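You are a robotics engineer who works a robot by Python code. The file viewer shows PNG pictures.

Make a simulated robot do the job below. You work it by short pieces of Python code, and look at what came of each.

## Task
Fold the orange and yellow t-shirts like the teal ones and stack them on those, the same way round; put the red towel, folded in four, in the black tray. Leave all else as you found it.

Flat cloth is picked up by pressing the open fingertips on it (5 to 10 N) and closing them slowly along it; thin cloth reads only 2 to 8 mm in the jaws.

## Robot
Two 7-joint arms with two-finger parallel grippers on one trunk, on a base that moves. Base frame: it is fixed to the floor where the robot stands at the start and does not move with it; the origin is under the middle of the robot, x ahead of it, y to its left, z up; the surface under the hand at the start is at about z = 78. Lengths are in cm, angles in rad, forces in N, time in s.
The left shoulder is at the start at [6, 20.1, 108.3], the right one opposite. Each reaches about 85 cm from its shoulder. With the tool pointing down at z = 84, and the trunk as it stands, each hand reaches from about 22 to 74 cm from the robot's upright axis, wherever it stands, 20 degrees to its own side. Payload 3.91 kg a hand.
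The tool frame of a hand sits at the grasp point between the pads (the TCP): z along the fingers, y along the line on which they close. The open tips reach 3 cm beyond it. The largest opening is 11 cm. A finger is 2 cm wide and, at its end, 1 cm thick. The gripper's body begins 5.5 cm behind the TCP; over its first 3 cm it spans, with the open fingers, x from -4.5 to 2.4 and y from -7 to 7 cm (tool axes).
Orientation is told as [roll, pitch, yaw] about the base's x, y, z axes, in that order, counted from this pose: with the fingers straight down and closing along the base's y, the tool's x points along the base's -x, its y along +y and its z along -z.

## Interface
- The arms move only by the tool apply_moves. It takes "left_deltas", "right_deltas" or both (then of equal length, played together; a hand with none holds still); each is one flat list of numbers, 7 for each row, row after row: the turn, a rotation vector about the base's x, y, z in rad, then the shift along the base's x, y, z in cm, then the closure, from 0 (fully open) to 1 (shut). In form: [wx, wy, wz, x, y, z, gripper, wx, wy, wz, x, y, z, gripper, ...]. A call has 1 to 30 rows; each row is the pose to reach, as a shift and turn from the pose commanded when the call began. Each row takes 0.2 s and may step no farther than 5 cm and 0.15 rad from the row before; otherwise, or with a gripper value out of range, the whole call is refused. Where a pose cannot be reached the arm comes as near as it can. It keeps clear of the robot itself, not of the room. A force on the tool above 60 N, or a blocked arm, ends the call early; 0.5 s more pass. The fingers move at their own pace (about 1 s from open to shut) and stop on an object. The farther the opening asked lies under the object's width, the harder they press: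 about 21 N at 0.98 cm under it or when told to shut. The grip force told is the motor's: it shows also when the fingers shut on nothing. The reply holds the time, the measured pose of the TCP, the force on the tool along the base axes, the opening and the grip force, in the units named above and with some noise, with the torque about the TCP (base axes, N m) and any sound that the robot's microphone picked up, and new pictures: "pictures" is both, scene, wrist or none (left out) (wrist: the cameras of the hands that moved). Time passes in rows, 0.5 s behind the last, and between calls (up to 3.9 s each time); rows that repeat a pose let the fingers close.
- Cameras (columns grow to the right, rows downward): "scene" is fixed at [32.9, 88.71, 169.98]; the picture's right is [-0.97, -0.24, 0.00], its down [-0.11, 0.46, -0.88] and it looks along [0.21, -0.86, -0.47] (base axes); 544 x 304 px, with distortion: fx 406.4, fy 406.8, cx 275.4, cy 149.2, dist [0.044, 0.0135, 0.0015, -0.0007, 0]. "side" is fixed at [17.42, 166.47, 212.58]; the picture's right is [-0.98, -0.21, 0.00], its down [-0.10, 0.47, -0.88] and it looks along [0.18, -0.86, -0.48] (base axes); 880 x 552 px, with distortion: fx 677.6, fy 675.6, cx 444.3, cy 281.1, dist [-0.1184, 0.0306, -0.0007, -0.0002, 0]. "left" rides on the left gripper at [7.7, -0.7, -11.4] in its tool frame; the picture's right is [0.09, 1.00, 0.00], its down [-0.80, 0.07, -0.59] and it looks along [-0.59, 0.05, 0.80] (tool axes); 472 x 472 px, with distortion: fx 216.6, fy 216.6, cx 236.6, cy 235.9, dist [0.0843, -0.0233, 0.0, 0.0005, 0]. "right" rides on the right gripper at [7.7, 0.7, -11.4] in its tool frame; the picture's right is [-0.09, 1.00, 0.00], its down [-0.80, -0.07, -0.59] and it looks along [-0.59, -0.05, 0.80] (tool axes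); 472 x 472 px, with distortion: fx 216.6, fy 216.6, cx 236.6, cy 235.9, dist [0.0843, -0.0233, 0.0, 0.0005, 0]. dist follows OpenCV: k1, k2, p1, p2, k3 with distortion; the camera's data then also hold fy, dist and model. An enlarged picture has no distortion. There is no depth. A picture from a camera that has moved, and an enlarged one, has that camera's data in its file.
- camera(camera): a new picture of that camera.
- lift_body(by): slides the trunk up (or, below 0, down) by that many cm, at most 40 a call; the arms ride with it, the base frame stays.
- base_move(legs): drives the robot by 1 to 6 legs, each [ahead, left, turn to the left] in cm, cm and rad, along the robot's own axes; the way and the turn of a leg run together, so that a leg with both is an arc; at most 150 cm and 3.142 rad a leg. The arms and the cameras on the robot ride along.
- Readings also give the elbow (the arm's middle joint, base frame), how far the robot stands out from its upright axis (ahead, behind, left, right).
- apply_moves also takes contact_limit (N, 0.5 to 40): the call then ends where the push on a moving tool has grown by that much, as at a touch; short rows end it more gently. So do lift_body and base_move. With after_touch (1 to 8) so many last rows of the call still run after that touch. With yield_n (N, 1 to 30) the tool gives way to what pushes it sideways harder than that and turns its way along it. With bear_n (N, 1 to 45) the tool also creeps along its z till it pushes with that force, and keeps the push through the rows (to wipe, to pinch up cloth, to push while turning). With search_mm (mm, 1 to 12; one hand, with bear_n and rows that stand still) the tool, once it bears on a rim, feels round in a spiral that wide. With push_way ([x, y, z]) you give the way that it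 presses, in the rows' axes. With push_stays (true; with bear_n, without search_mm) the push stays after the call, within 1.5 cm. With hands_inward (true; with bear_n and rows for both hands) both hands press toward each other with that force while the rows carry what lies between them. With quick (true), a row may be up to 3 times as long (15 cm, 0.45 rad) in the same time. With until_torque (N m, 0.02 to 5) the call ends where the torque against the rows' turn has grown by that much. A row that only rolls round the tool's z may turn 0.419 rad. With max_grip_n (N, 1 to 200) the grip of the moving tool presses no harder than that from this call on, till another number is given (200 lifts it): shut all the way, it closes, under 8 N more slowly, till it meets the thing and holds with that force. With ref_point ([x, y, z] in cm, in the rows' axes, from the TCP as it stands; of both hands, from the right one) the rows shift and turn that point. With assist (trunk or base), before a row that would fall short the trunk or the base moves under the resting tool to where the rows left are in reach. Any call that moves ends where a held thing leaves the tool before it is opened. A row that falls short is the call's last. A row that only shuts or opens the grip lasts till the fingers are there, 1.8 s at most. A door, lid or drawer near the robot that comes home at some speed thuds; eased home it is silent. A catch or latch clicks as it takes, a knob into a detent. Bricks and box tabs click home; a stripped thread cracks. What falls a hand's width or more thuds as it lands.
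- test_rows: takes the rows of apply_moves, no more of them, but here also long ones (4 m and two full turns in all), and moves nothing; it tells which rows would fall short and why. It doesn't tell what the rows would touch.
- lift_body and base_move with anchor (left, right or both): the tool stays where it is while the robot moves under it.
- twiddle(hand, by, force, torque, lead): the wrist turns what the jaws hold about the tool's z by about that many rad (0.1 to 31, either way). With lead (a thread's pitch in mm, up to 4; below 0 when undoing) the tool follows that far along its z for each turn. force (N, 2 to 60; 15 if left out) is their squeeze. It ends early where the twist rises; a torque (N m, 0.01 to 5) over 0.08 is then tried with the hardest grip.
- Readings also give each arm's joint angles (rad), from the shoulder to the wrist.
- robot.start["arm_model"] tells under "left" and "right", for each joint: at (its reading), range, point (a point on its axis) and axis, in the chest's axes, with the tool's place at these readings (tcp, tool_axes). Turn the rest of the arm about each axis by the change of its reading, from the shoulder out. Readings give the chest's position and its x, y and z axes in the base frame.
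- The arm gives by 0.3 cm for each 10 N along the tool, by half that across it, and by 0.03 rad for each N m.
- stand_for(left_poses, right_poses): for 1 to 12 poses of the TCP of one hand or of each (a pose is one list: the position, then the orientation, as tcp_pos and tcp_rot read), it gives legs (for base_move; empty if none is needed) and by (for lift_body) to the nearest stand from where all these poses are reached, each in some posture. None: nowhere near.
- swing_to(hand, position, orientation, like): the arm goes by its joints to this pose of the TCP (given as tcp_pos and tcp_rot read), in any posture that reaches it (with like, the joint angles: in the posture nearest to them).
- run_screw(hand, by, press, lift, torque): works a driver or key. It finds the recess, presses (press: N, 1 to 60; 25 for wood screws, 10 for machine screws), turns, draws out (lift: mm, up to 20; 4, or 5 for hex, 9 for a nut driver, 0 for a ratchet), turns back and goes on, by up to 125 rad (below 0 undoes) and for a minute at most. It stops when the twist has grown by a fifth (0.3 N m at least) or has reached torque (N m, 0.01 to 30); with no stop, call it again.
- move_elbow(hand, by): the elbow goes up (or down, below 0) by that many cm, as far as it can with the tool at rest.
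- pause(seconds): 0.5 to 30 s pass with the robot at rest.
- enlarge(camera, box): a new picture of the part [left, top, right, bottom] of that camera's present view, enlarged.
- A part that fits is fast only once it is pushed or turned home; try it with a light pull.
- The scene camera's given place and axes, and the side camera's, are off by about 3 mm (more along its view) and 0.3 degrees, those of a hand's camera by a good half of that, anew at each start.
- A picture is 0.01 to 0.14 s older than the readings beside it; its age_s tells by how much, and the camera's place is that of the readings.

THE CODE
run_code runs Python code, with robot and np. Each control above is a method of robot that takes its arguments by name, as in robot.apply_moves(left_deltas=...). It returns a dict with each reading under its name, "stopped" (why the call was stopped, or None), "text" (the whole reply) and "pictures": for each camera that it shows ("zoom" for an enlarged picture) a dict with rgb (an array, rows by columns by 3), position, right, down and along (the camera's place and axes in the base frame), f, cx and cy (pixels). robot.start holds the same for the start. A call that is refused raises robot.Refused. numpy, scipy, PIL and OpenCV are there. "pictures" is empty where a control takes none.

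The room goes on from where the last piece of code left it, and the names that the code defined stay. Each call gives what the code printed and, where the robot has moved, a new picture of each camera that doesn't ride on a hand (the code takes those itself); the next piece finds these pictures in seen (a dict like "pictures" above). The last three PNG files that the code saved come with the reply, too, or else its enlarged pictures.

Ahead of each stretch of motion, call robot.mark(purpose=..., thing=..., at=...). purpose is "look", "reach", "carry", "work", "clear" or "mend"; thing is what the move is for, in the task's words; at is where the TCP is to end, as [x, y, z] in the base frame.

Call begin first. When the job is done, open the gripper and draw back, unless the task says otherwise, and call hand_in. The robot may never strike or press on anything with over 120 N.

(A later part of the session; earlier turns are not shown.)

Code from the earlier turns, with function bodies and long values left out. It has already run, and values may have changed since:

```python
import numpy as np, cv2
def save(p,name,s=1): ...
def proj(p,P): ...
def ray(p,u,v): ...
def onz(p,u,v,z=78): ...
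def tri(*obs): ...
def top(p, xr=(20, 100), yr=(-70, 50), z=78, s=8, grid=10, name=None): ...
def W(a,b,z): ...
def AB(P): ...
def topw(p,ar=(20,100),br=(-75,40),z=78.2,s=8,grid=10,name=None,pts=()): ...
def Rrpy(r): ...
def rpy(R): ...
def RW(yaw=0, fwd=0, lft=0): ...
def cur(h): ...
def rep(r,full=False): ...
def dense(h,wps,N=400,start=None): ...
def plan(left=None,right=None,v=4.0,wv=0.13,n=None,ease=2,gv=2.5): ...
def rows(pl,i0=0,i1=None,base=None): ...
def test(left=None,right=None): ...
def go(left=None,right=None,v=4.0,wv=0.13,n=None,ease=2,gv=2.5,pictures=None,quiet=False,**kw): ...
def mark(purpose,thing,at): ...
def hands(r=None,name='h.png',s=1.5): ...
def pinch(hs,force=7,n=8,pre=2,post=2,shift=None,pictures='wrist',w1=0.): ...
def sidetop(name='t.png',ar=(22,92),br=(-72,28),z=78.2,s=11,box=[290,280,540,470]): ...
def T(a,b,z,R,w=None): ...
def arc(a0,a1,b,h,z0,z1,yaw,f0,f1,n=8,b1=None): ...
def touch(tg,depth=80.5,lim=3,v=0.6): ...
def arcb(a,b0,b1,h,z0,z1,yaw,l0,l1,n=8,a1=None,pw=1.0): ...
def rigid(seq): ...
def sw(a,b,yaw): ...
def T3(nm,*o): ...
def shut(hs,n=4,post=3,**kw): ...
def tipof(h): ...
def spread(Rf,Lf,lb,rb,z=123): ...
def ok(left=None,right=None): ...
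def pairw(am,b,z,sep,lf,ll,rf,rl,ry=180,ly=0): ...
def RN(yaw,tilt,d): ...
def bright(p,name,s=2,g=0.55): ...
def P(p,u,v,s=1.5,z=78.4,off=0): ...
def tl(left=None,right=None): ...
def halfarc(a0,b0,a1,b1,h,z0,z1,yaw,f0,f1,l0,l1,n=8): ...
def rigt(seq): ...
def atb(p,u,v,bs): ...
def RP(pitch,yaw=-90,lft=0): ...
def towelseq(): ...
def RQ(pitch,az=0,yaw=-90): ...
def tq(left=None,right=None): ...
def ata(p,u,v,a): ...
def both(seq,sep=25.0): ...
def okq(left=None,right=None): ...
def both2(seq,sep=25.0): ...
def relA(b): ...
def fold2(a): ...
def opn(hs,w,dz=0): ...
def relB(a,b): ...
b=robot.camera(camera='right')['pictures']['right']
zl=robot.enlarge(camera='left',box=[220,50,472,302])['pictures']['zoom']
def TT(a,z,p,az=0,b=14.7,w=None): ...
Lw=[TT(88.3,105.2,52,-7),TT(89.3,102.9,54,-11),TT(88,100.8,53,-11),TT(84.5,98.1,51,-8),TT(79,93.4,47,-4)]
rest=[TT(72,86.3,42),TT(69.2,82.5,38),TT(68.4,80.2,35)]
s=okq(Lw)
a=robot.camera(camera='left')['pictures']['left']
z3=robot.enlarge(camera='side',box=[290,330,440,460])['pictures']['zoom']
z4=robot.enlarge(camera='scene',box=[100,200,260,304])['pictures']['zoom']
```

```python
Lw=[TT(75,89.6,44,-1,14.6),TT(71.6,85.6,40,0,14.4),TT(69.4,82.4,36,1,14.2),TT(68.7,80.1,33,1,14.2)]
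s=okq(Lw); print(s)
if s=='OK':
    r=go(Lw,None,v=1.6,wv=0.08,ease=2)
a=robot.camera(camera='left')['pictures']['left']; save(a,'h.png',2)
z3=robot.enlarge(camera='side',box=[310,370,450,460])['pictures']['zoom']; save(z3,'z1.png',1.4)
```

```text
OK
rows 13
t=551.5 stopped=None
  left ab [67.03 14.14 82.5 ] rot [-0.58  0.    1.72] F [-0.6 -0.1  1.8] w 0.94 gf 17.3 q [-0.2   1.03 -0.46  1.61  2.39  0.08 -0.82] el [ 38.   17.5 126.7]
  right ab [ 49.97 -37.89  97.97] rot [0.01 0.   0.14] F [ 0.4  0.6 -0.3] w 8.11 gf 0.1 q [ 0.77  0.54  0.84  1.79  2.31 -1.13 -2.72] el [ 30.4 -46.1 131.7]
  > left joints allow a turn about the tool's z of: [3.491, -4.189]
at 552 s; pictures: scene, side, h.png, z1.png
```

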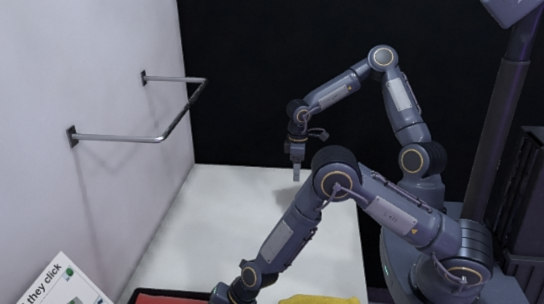

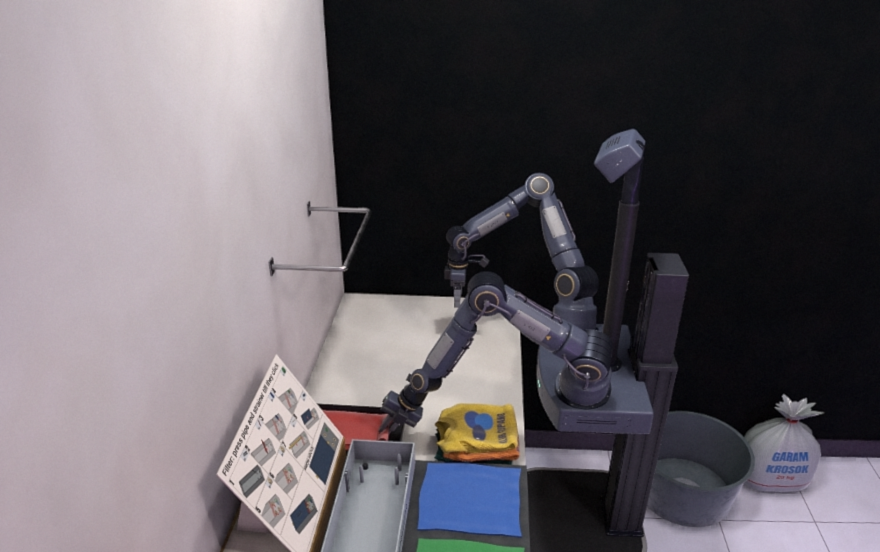

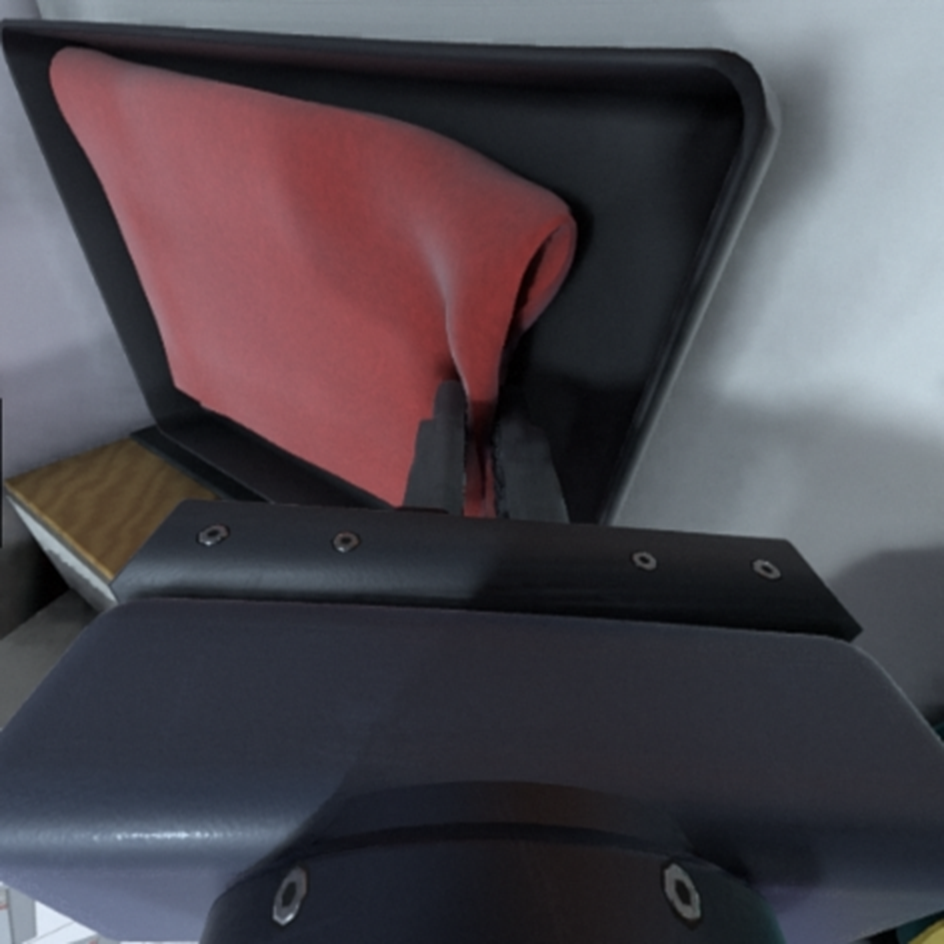

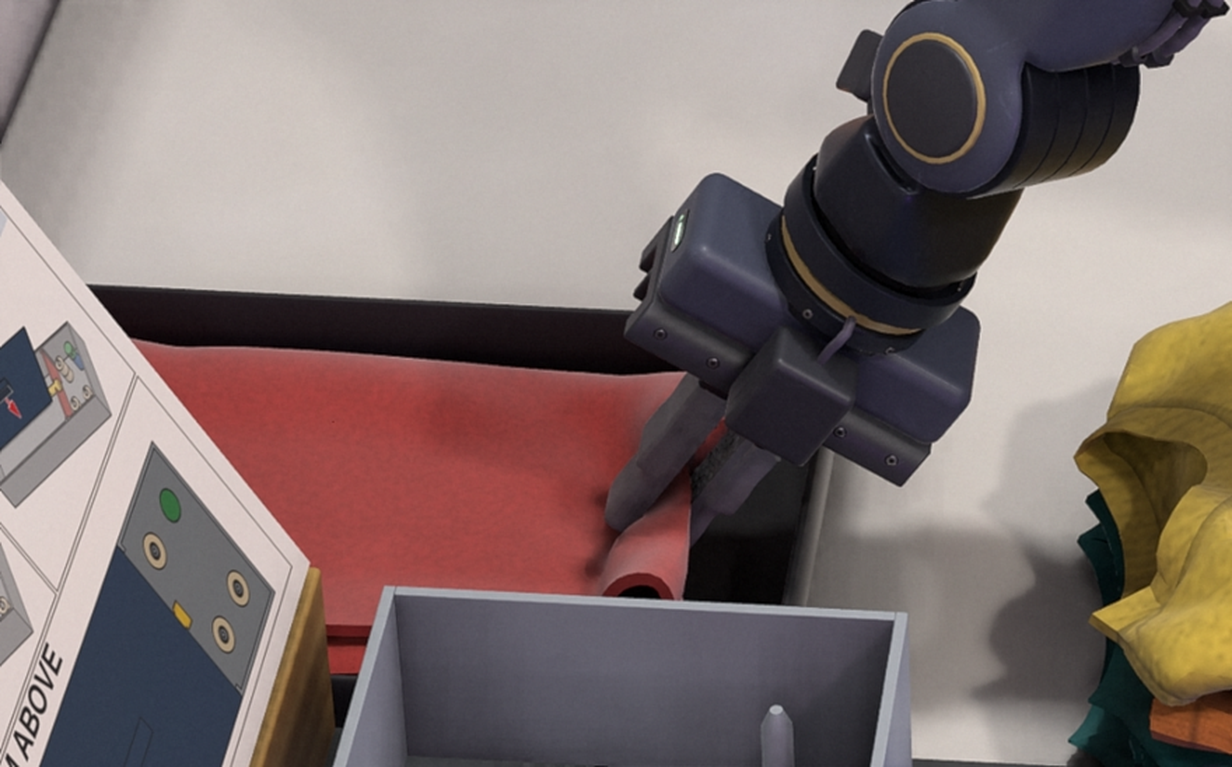

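```python
Lw=[TT(68.3,80.7,32,1,14.2,2.4),TT(66.9,81.8,30,1,14.2,2.5),TT(65.9,83.4,28,0,14.2,2.5),TT(64.8,86,24,0,14.2,3),TT(66,93,18,0,14.2,4)]
s=okq(Lw); print(s)
if s=='OK':
    mark('clear','red towel',Lw[-1][0])
    opn(['left'],1.7)
    r=go(Lw,None,v=1.8,wv=0.1,ease=1)
a=robot.camera(camera='left')['pictures']['left']; save(a,'h.png',2)
z3=robot.enlarge(camera='side',box=[310,370,450,460])['pictures']['zoom']; save(z3,'z1.png',1.4)
```

```text
OK
rows 10
t=554.9 stopped=None
  left ab [65.14 14.21 95.9 ] rot [-0.31  0.    1.71] F [-0.2  0.1 -0.4] w 4.02 gf 0.1 q [ 0.04  0.7   0.07  1.5   2.54 -0.7  -1.2 ] el [ 30.1  25.7 132.4]
  right ab [ 49.98 -37.87  97.98] rot [0.01 0.   0.14] F [ 0.4  0.3 -0.6] w 8.11 gf 0.1 q [ 0.77  0.54  0.84  1.79  2.31 -1.13 -2.72] el [ 30.4 -46.1 131.7]
  > left joints allow a turn about the tool's z of: [2.094, -4.363]
at 555 s; pictures: scene, side, h.png, z1.png
```

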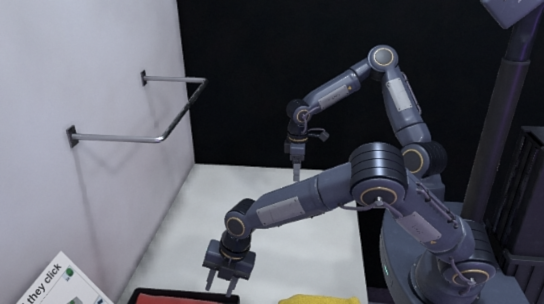

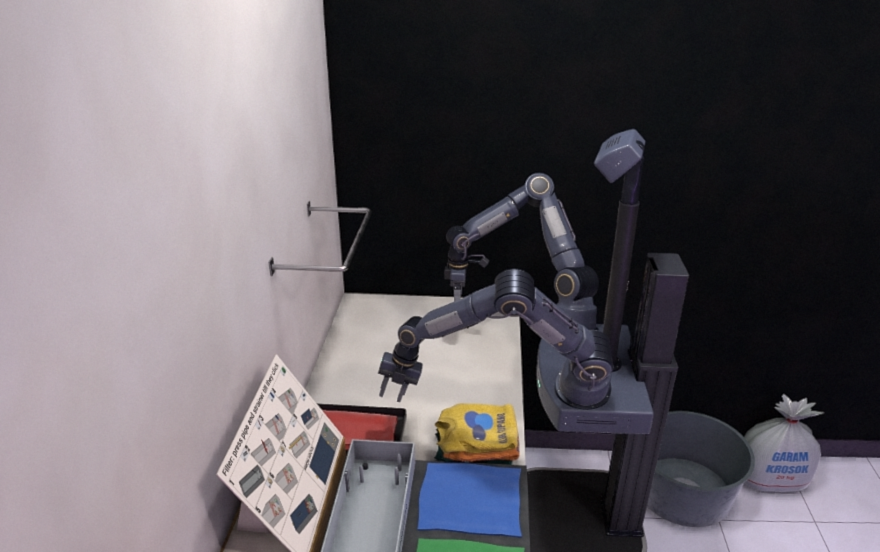

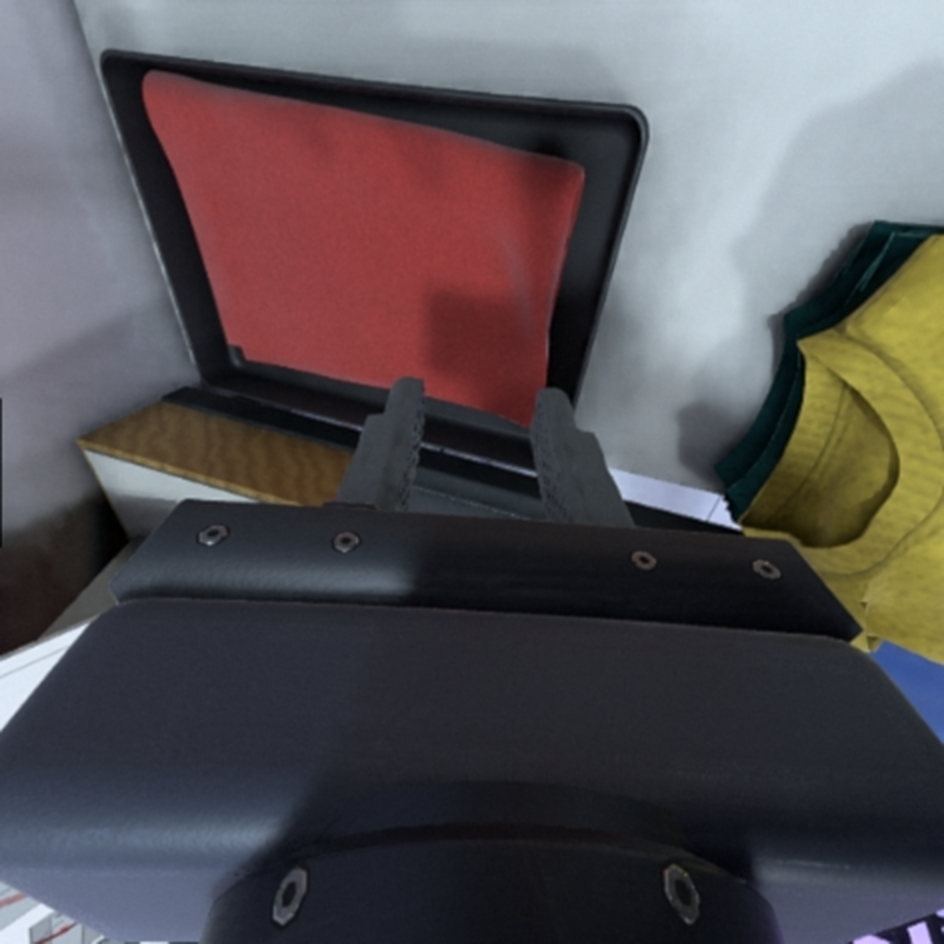

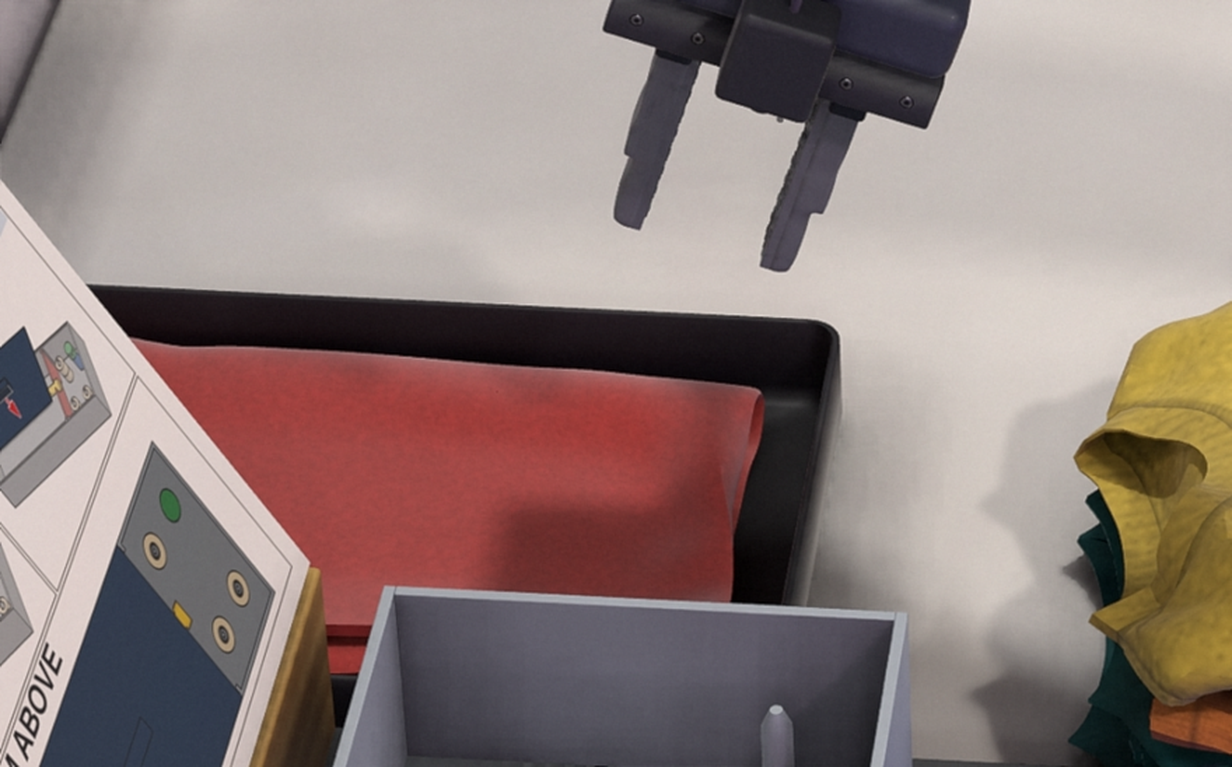

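```python
print('towel',[P(a,u,v,s=2,z=80.5).tolist() for u,v in [(148,72),(583,168),(530,428),(229,345)]])
print('tray',[P(a,u,v,s=2,z=81.5).tolist() for u,v in [(105,52),(642,108),(203,381)]])
zl=robot.enlarge(camera='left',box=[40,10,340,250])['pictures']['zoom']; save(zl,'h.png',2.2)
z3=robot.enlarge(camera='side',box=[420,392,540,470])['pictures']['zoom']; save(z3,'z1.png',1.4)
z5=robot.enlarge(camera='side',box=[325,415,375,450])['pictures']['zoom']; save(z5,'z2.png',1.0)
```

```text
towel [[89.7, 5.6, 80.5], [65.1, 7.1, 80.5], [65.1, 21.5, 80.5], [89.2, 20.7, 80.5]]
tray [[91.2, 5.1, 81.5], [63.1, 4.9, 81.5], [91.7, 23.9, 81.5]]
at 555 s; pictures: h.png, z1.png, z2.png
```

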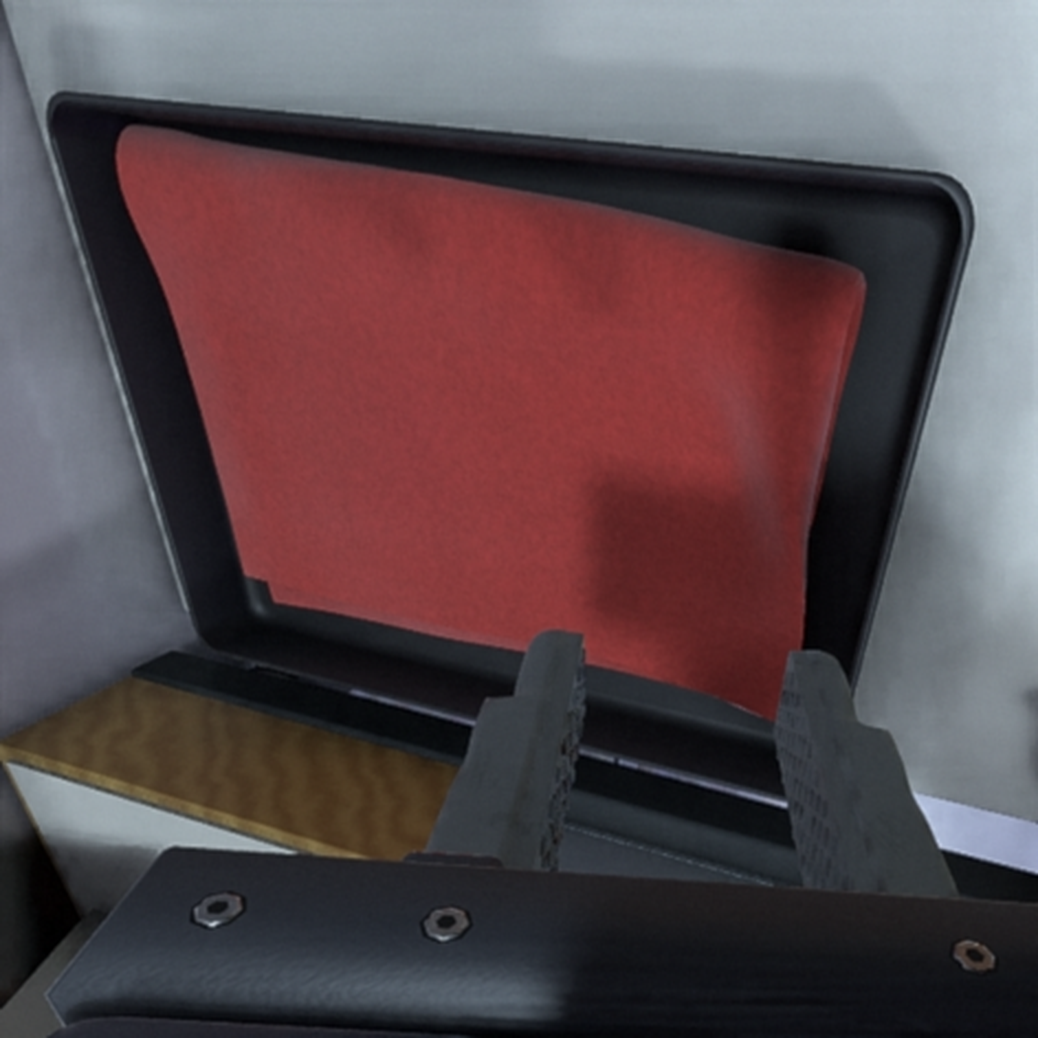

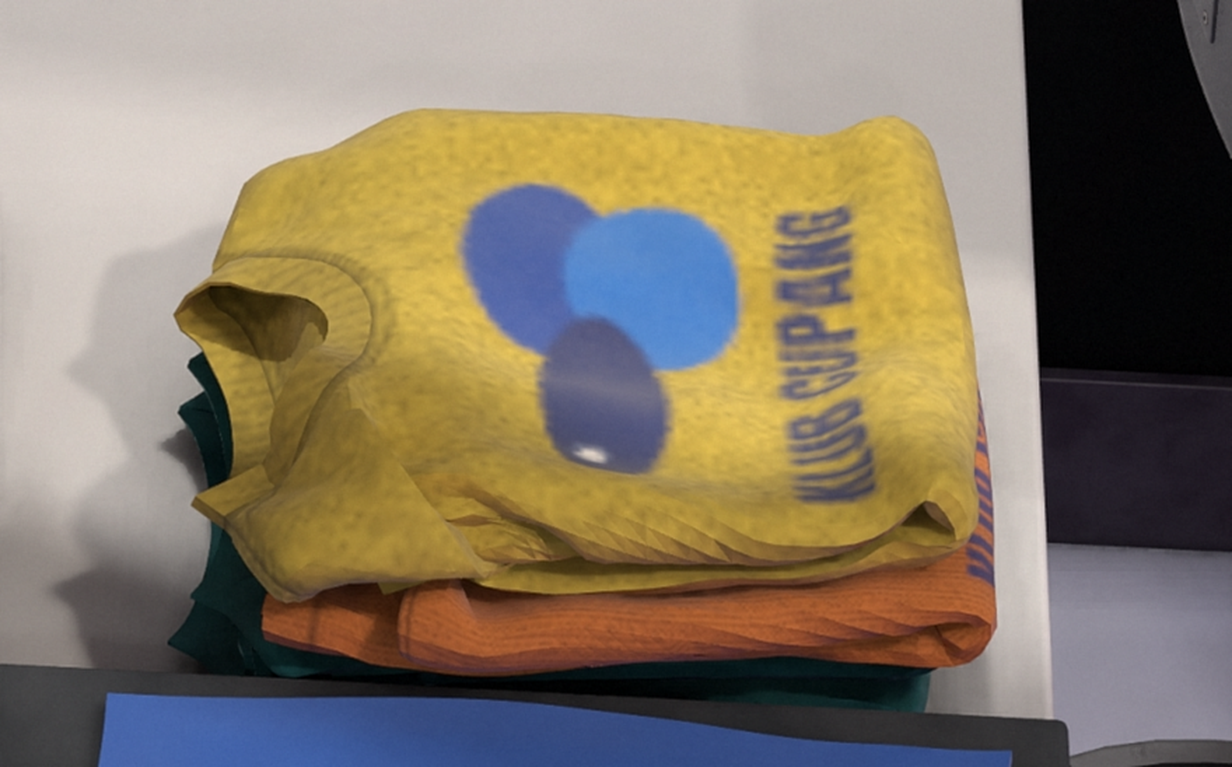

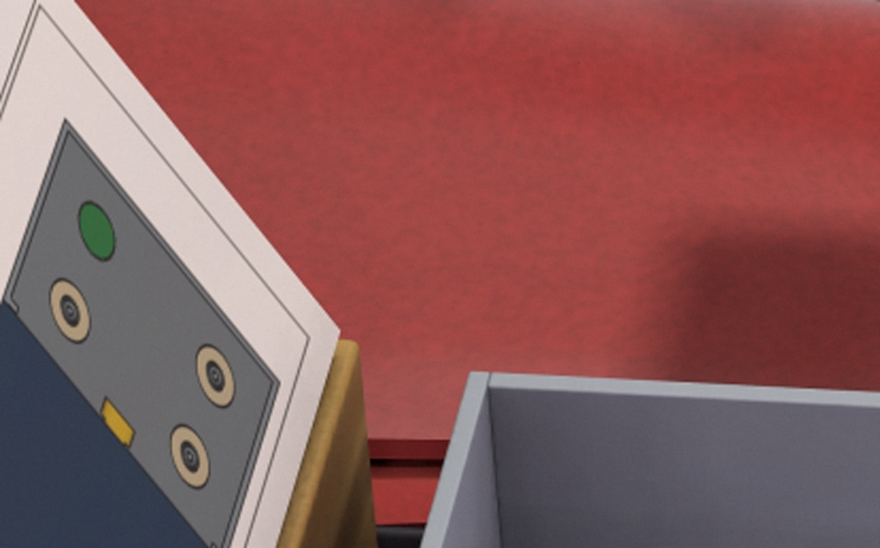

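```python
Lw=[TT(62,100,14,0,10,7),TT(54,105,10,0,3,11)]
s=okq(Lw); print(s)
if s=='OK':
    mark('clear','red towel',Lw[-1][0])
    r=go(Lw,None,v=3.5,wv=0.12,ease=2)
a=robot.camera(camera='left')['pictures']['left']; save(a,'h.png',2)
z3=robot.enlarge(camera='side',box=[290,360,540,500])['pictures']['zoom']; save(z3,'z1.png',1.4)
```

```text
OK
rows 8
t=557.0 stopped=None
  left ab [ 53.49   2.99 107.91] rot [-0.18 -0.    1.71] F [-0.1  0.1 -0.3] w 11.01 gf 0.1 q [-0.23  0.43  0.19  1.67  2.6  -1.09 -0.93] el [ 22.2  22.5 138.5]
  right ab [ 49.98 -37.89  97.97] rot [0.01 0.   0.14] F [ 0.5  0.1 -0.9] w 8.11 gf 0.0 q [ 0.77  0.54  0.84  1.79  2.31 -1.13 -2.72] el [ 30.5 -46.1 131.6]
  > left joints allow a turn about the tool's z of: [2.269, -4.014]
at 557 s; pictures: scene, side, h.png, z1.png
```

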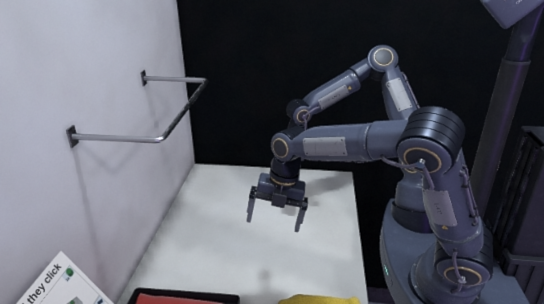

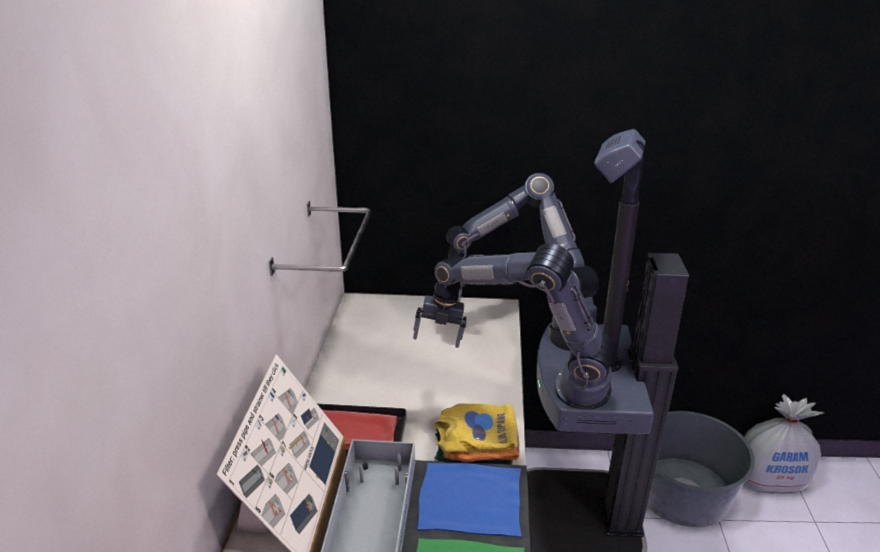

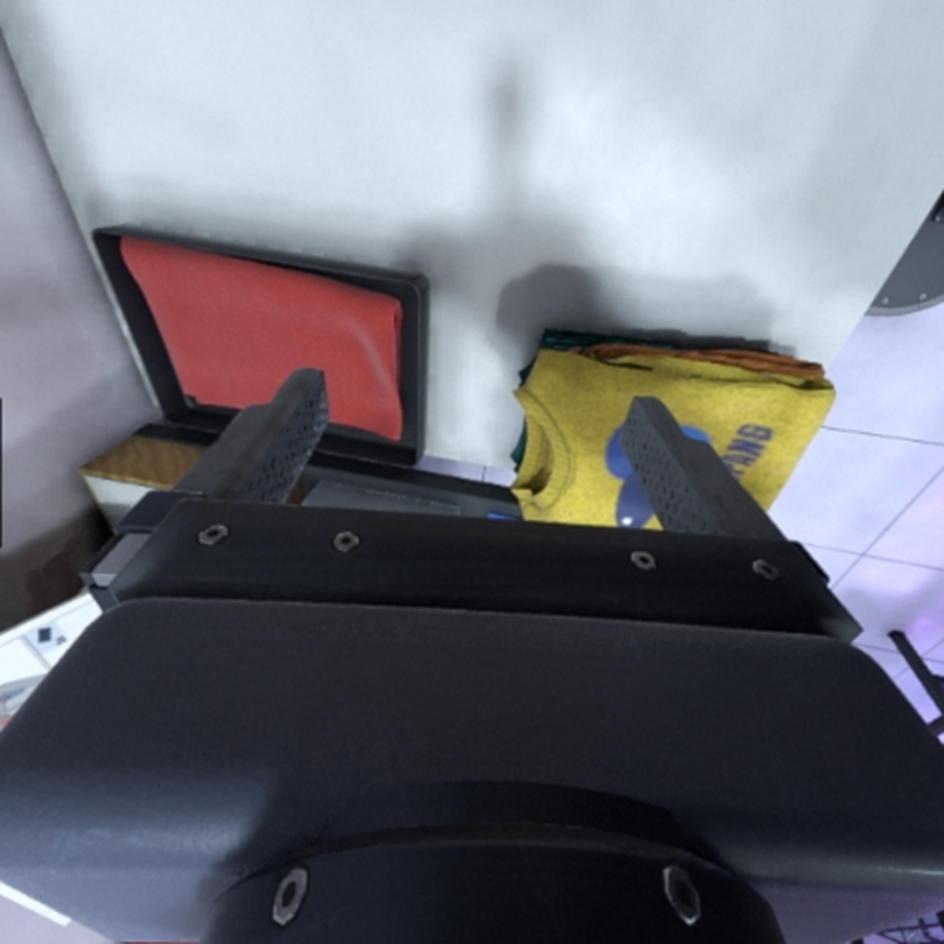

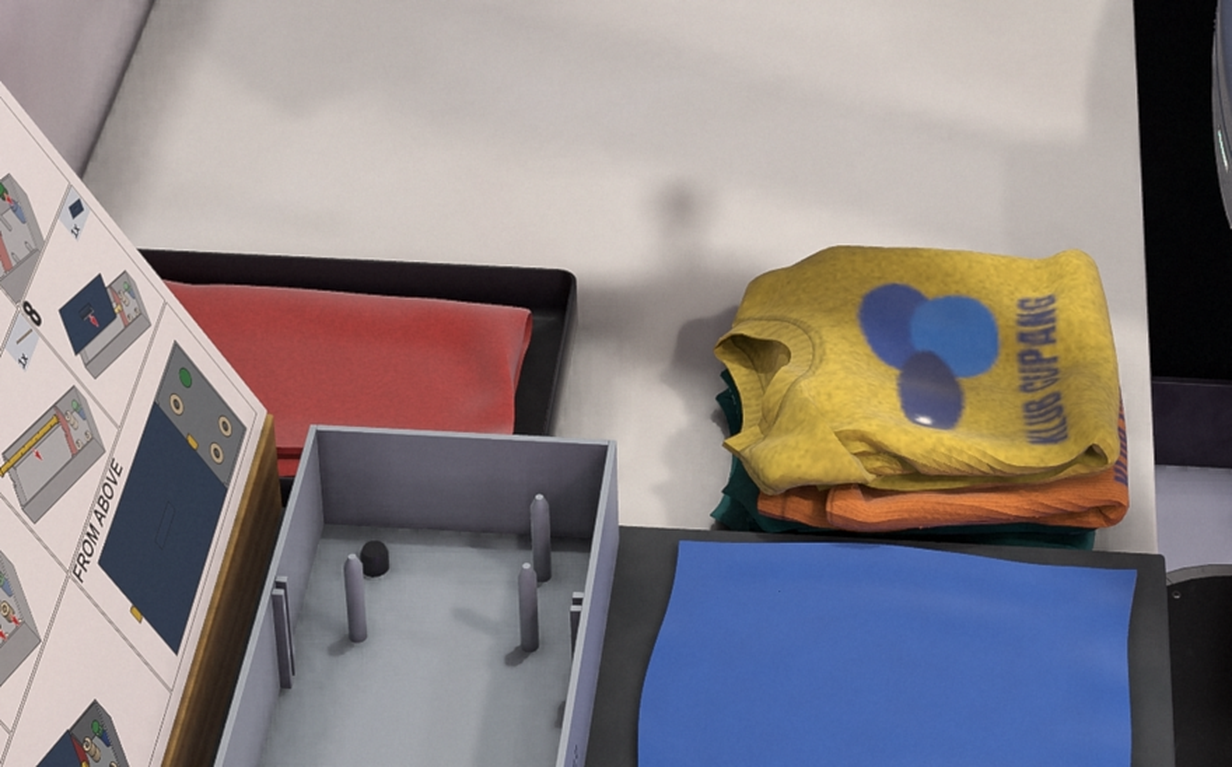

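Request:
hand_in()

```text
Handed in.
```

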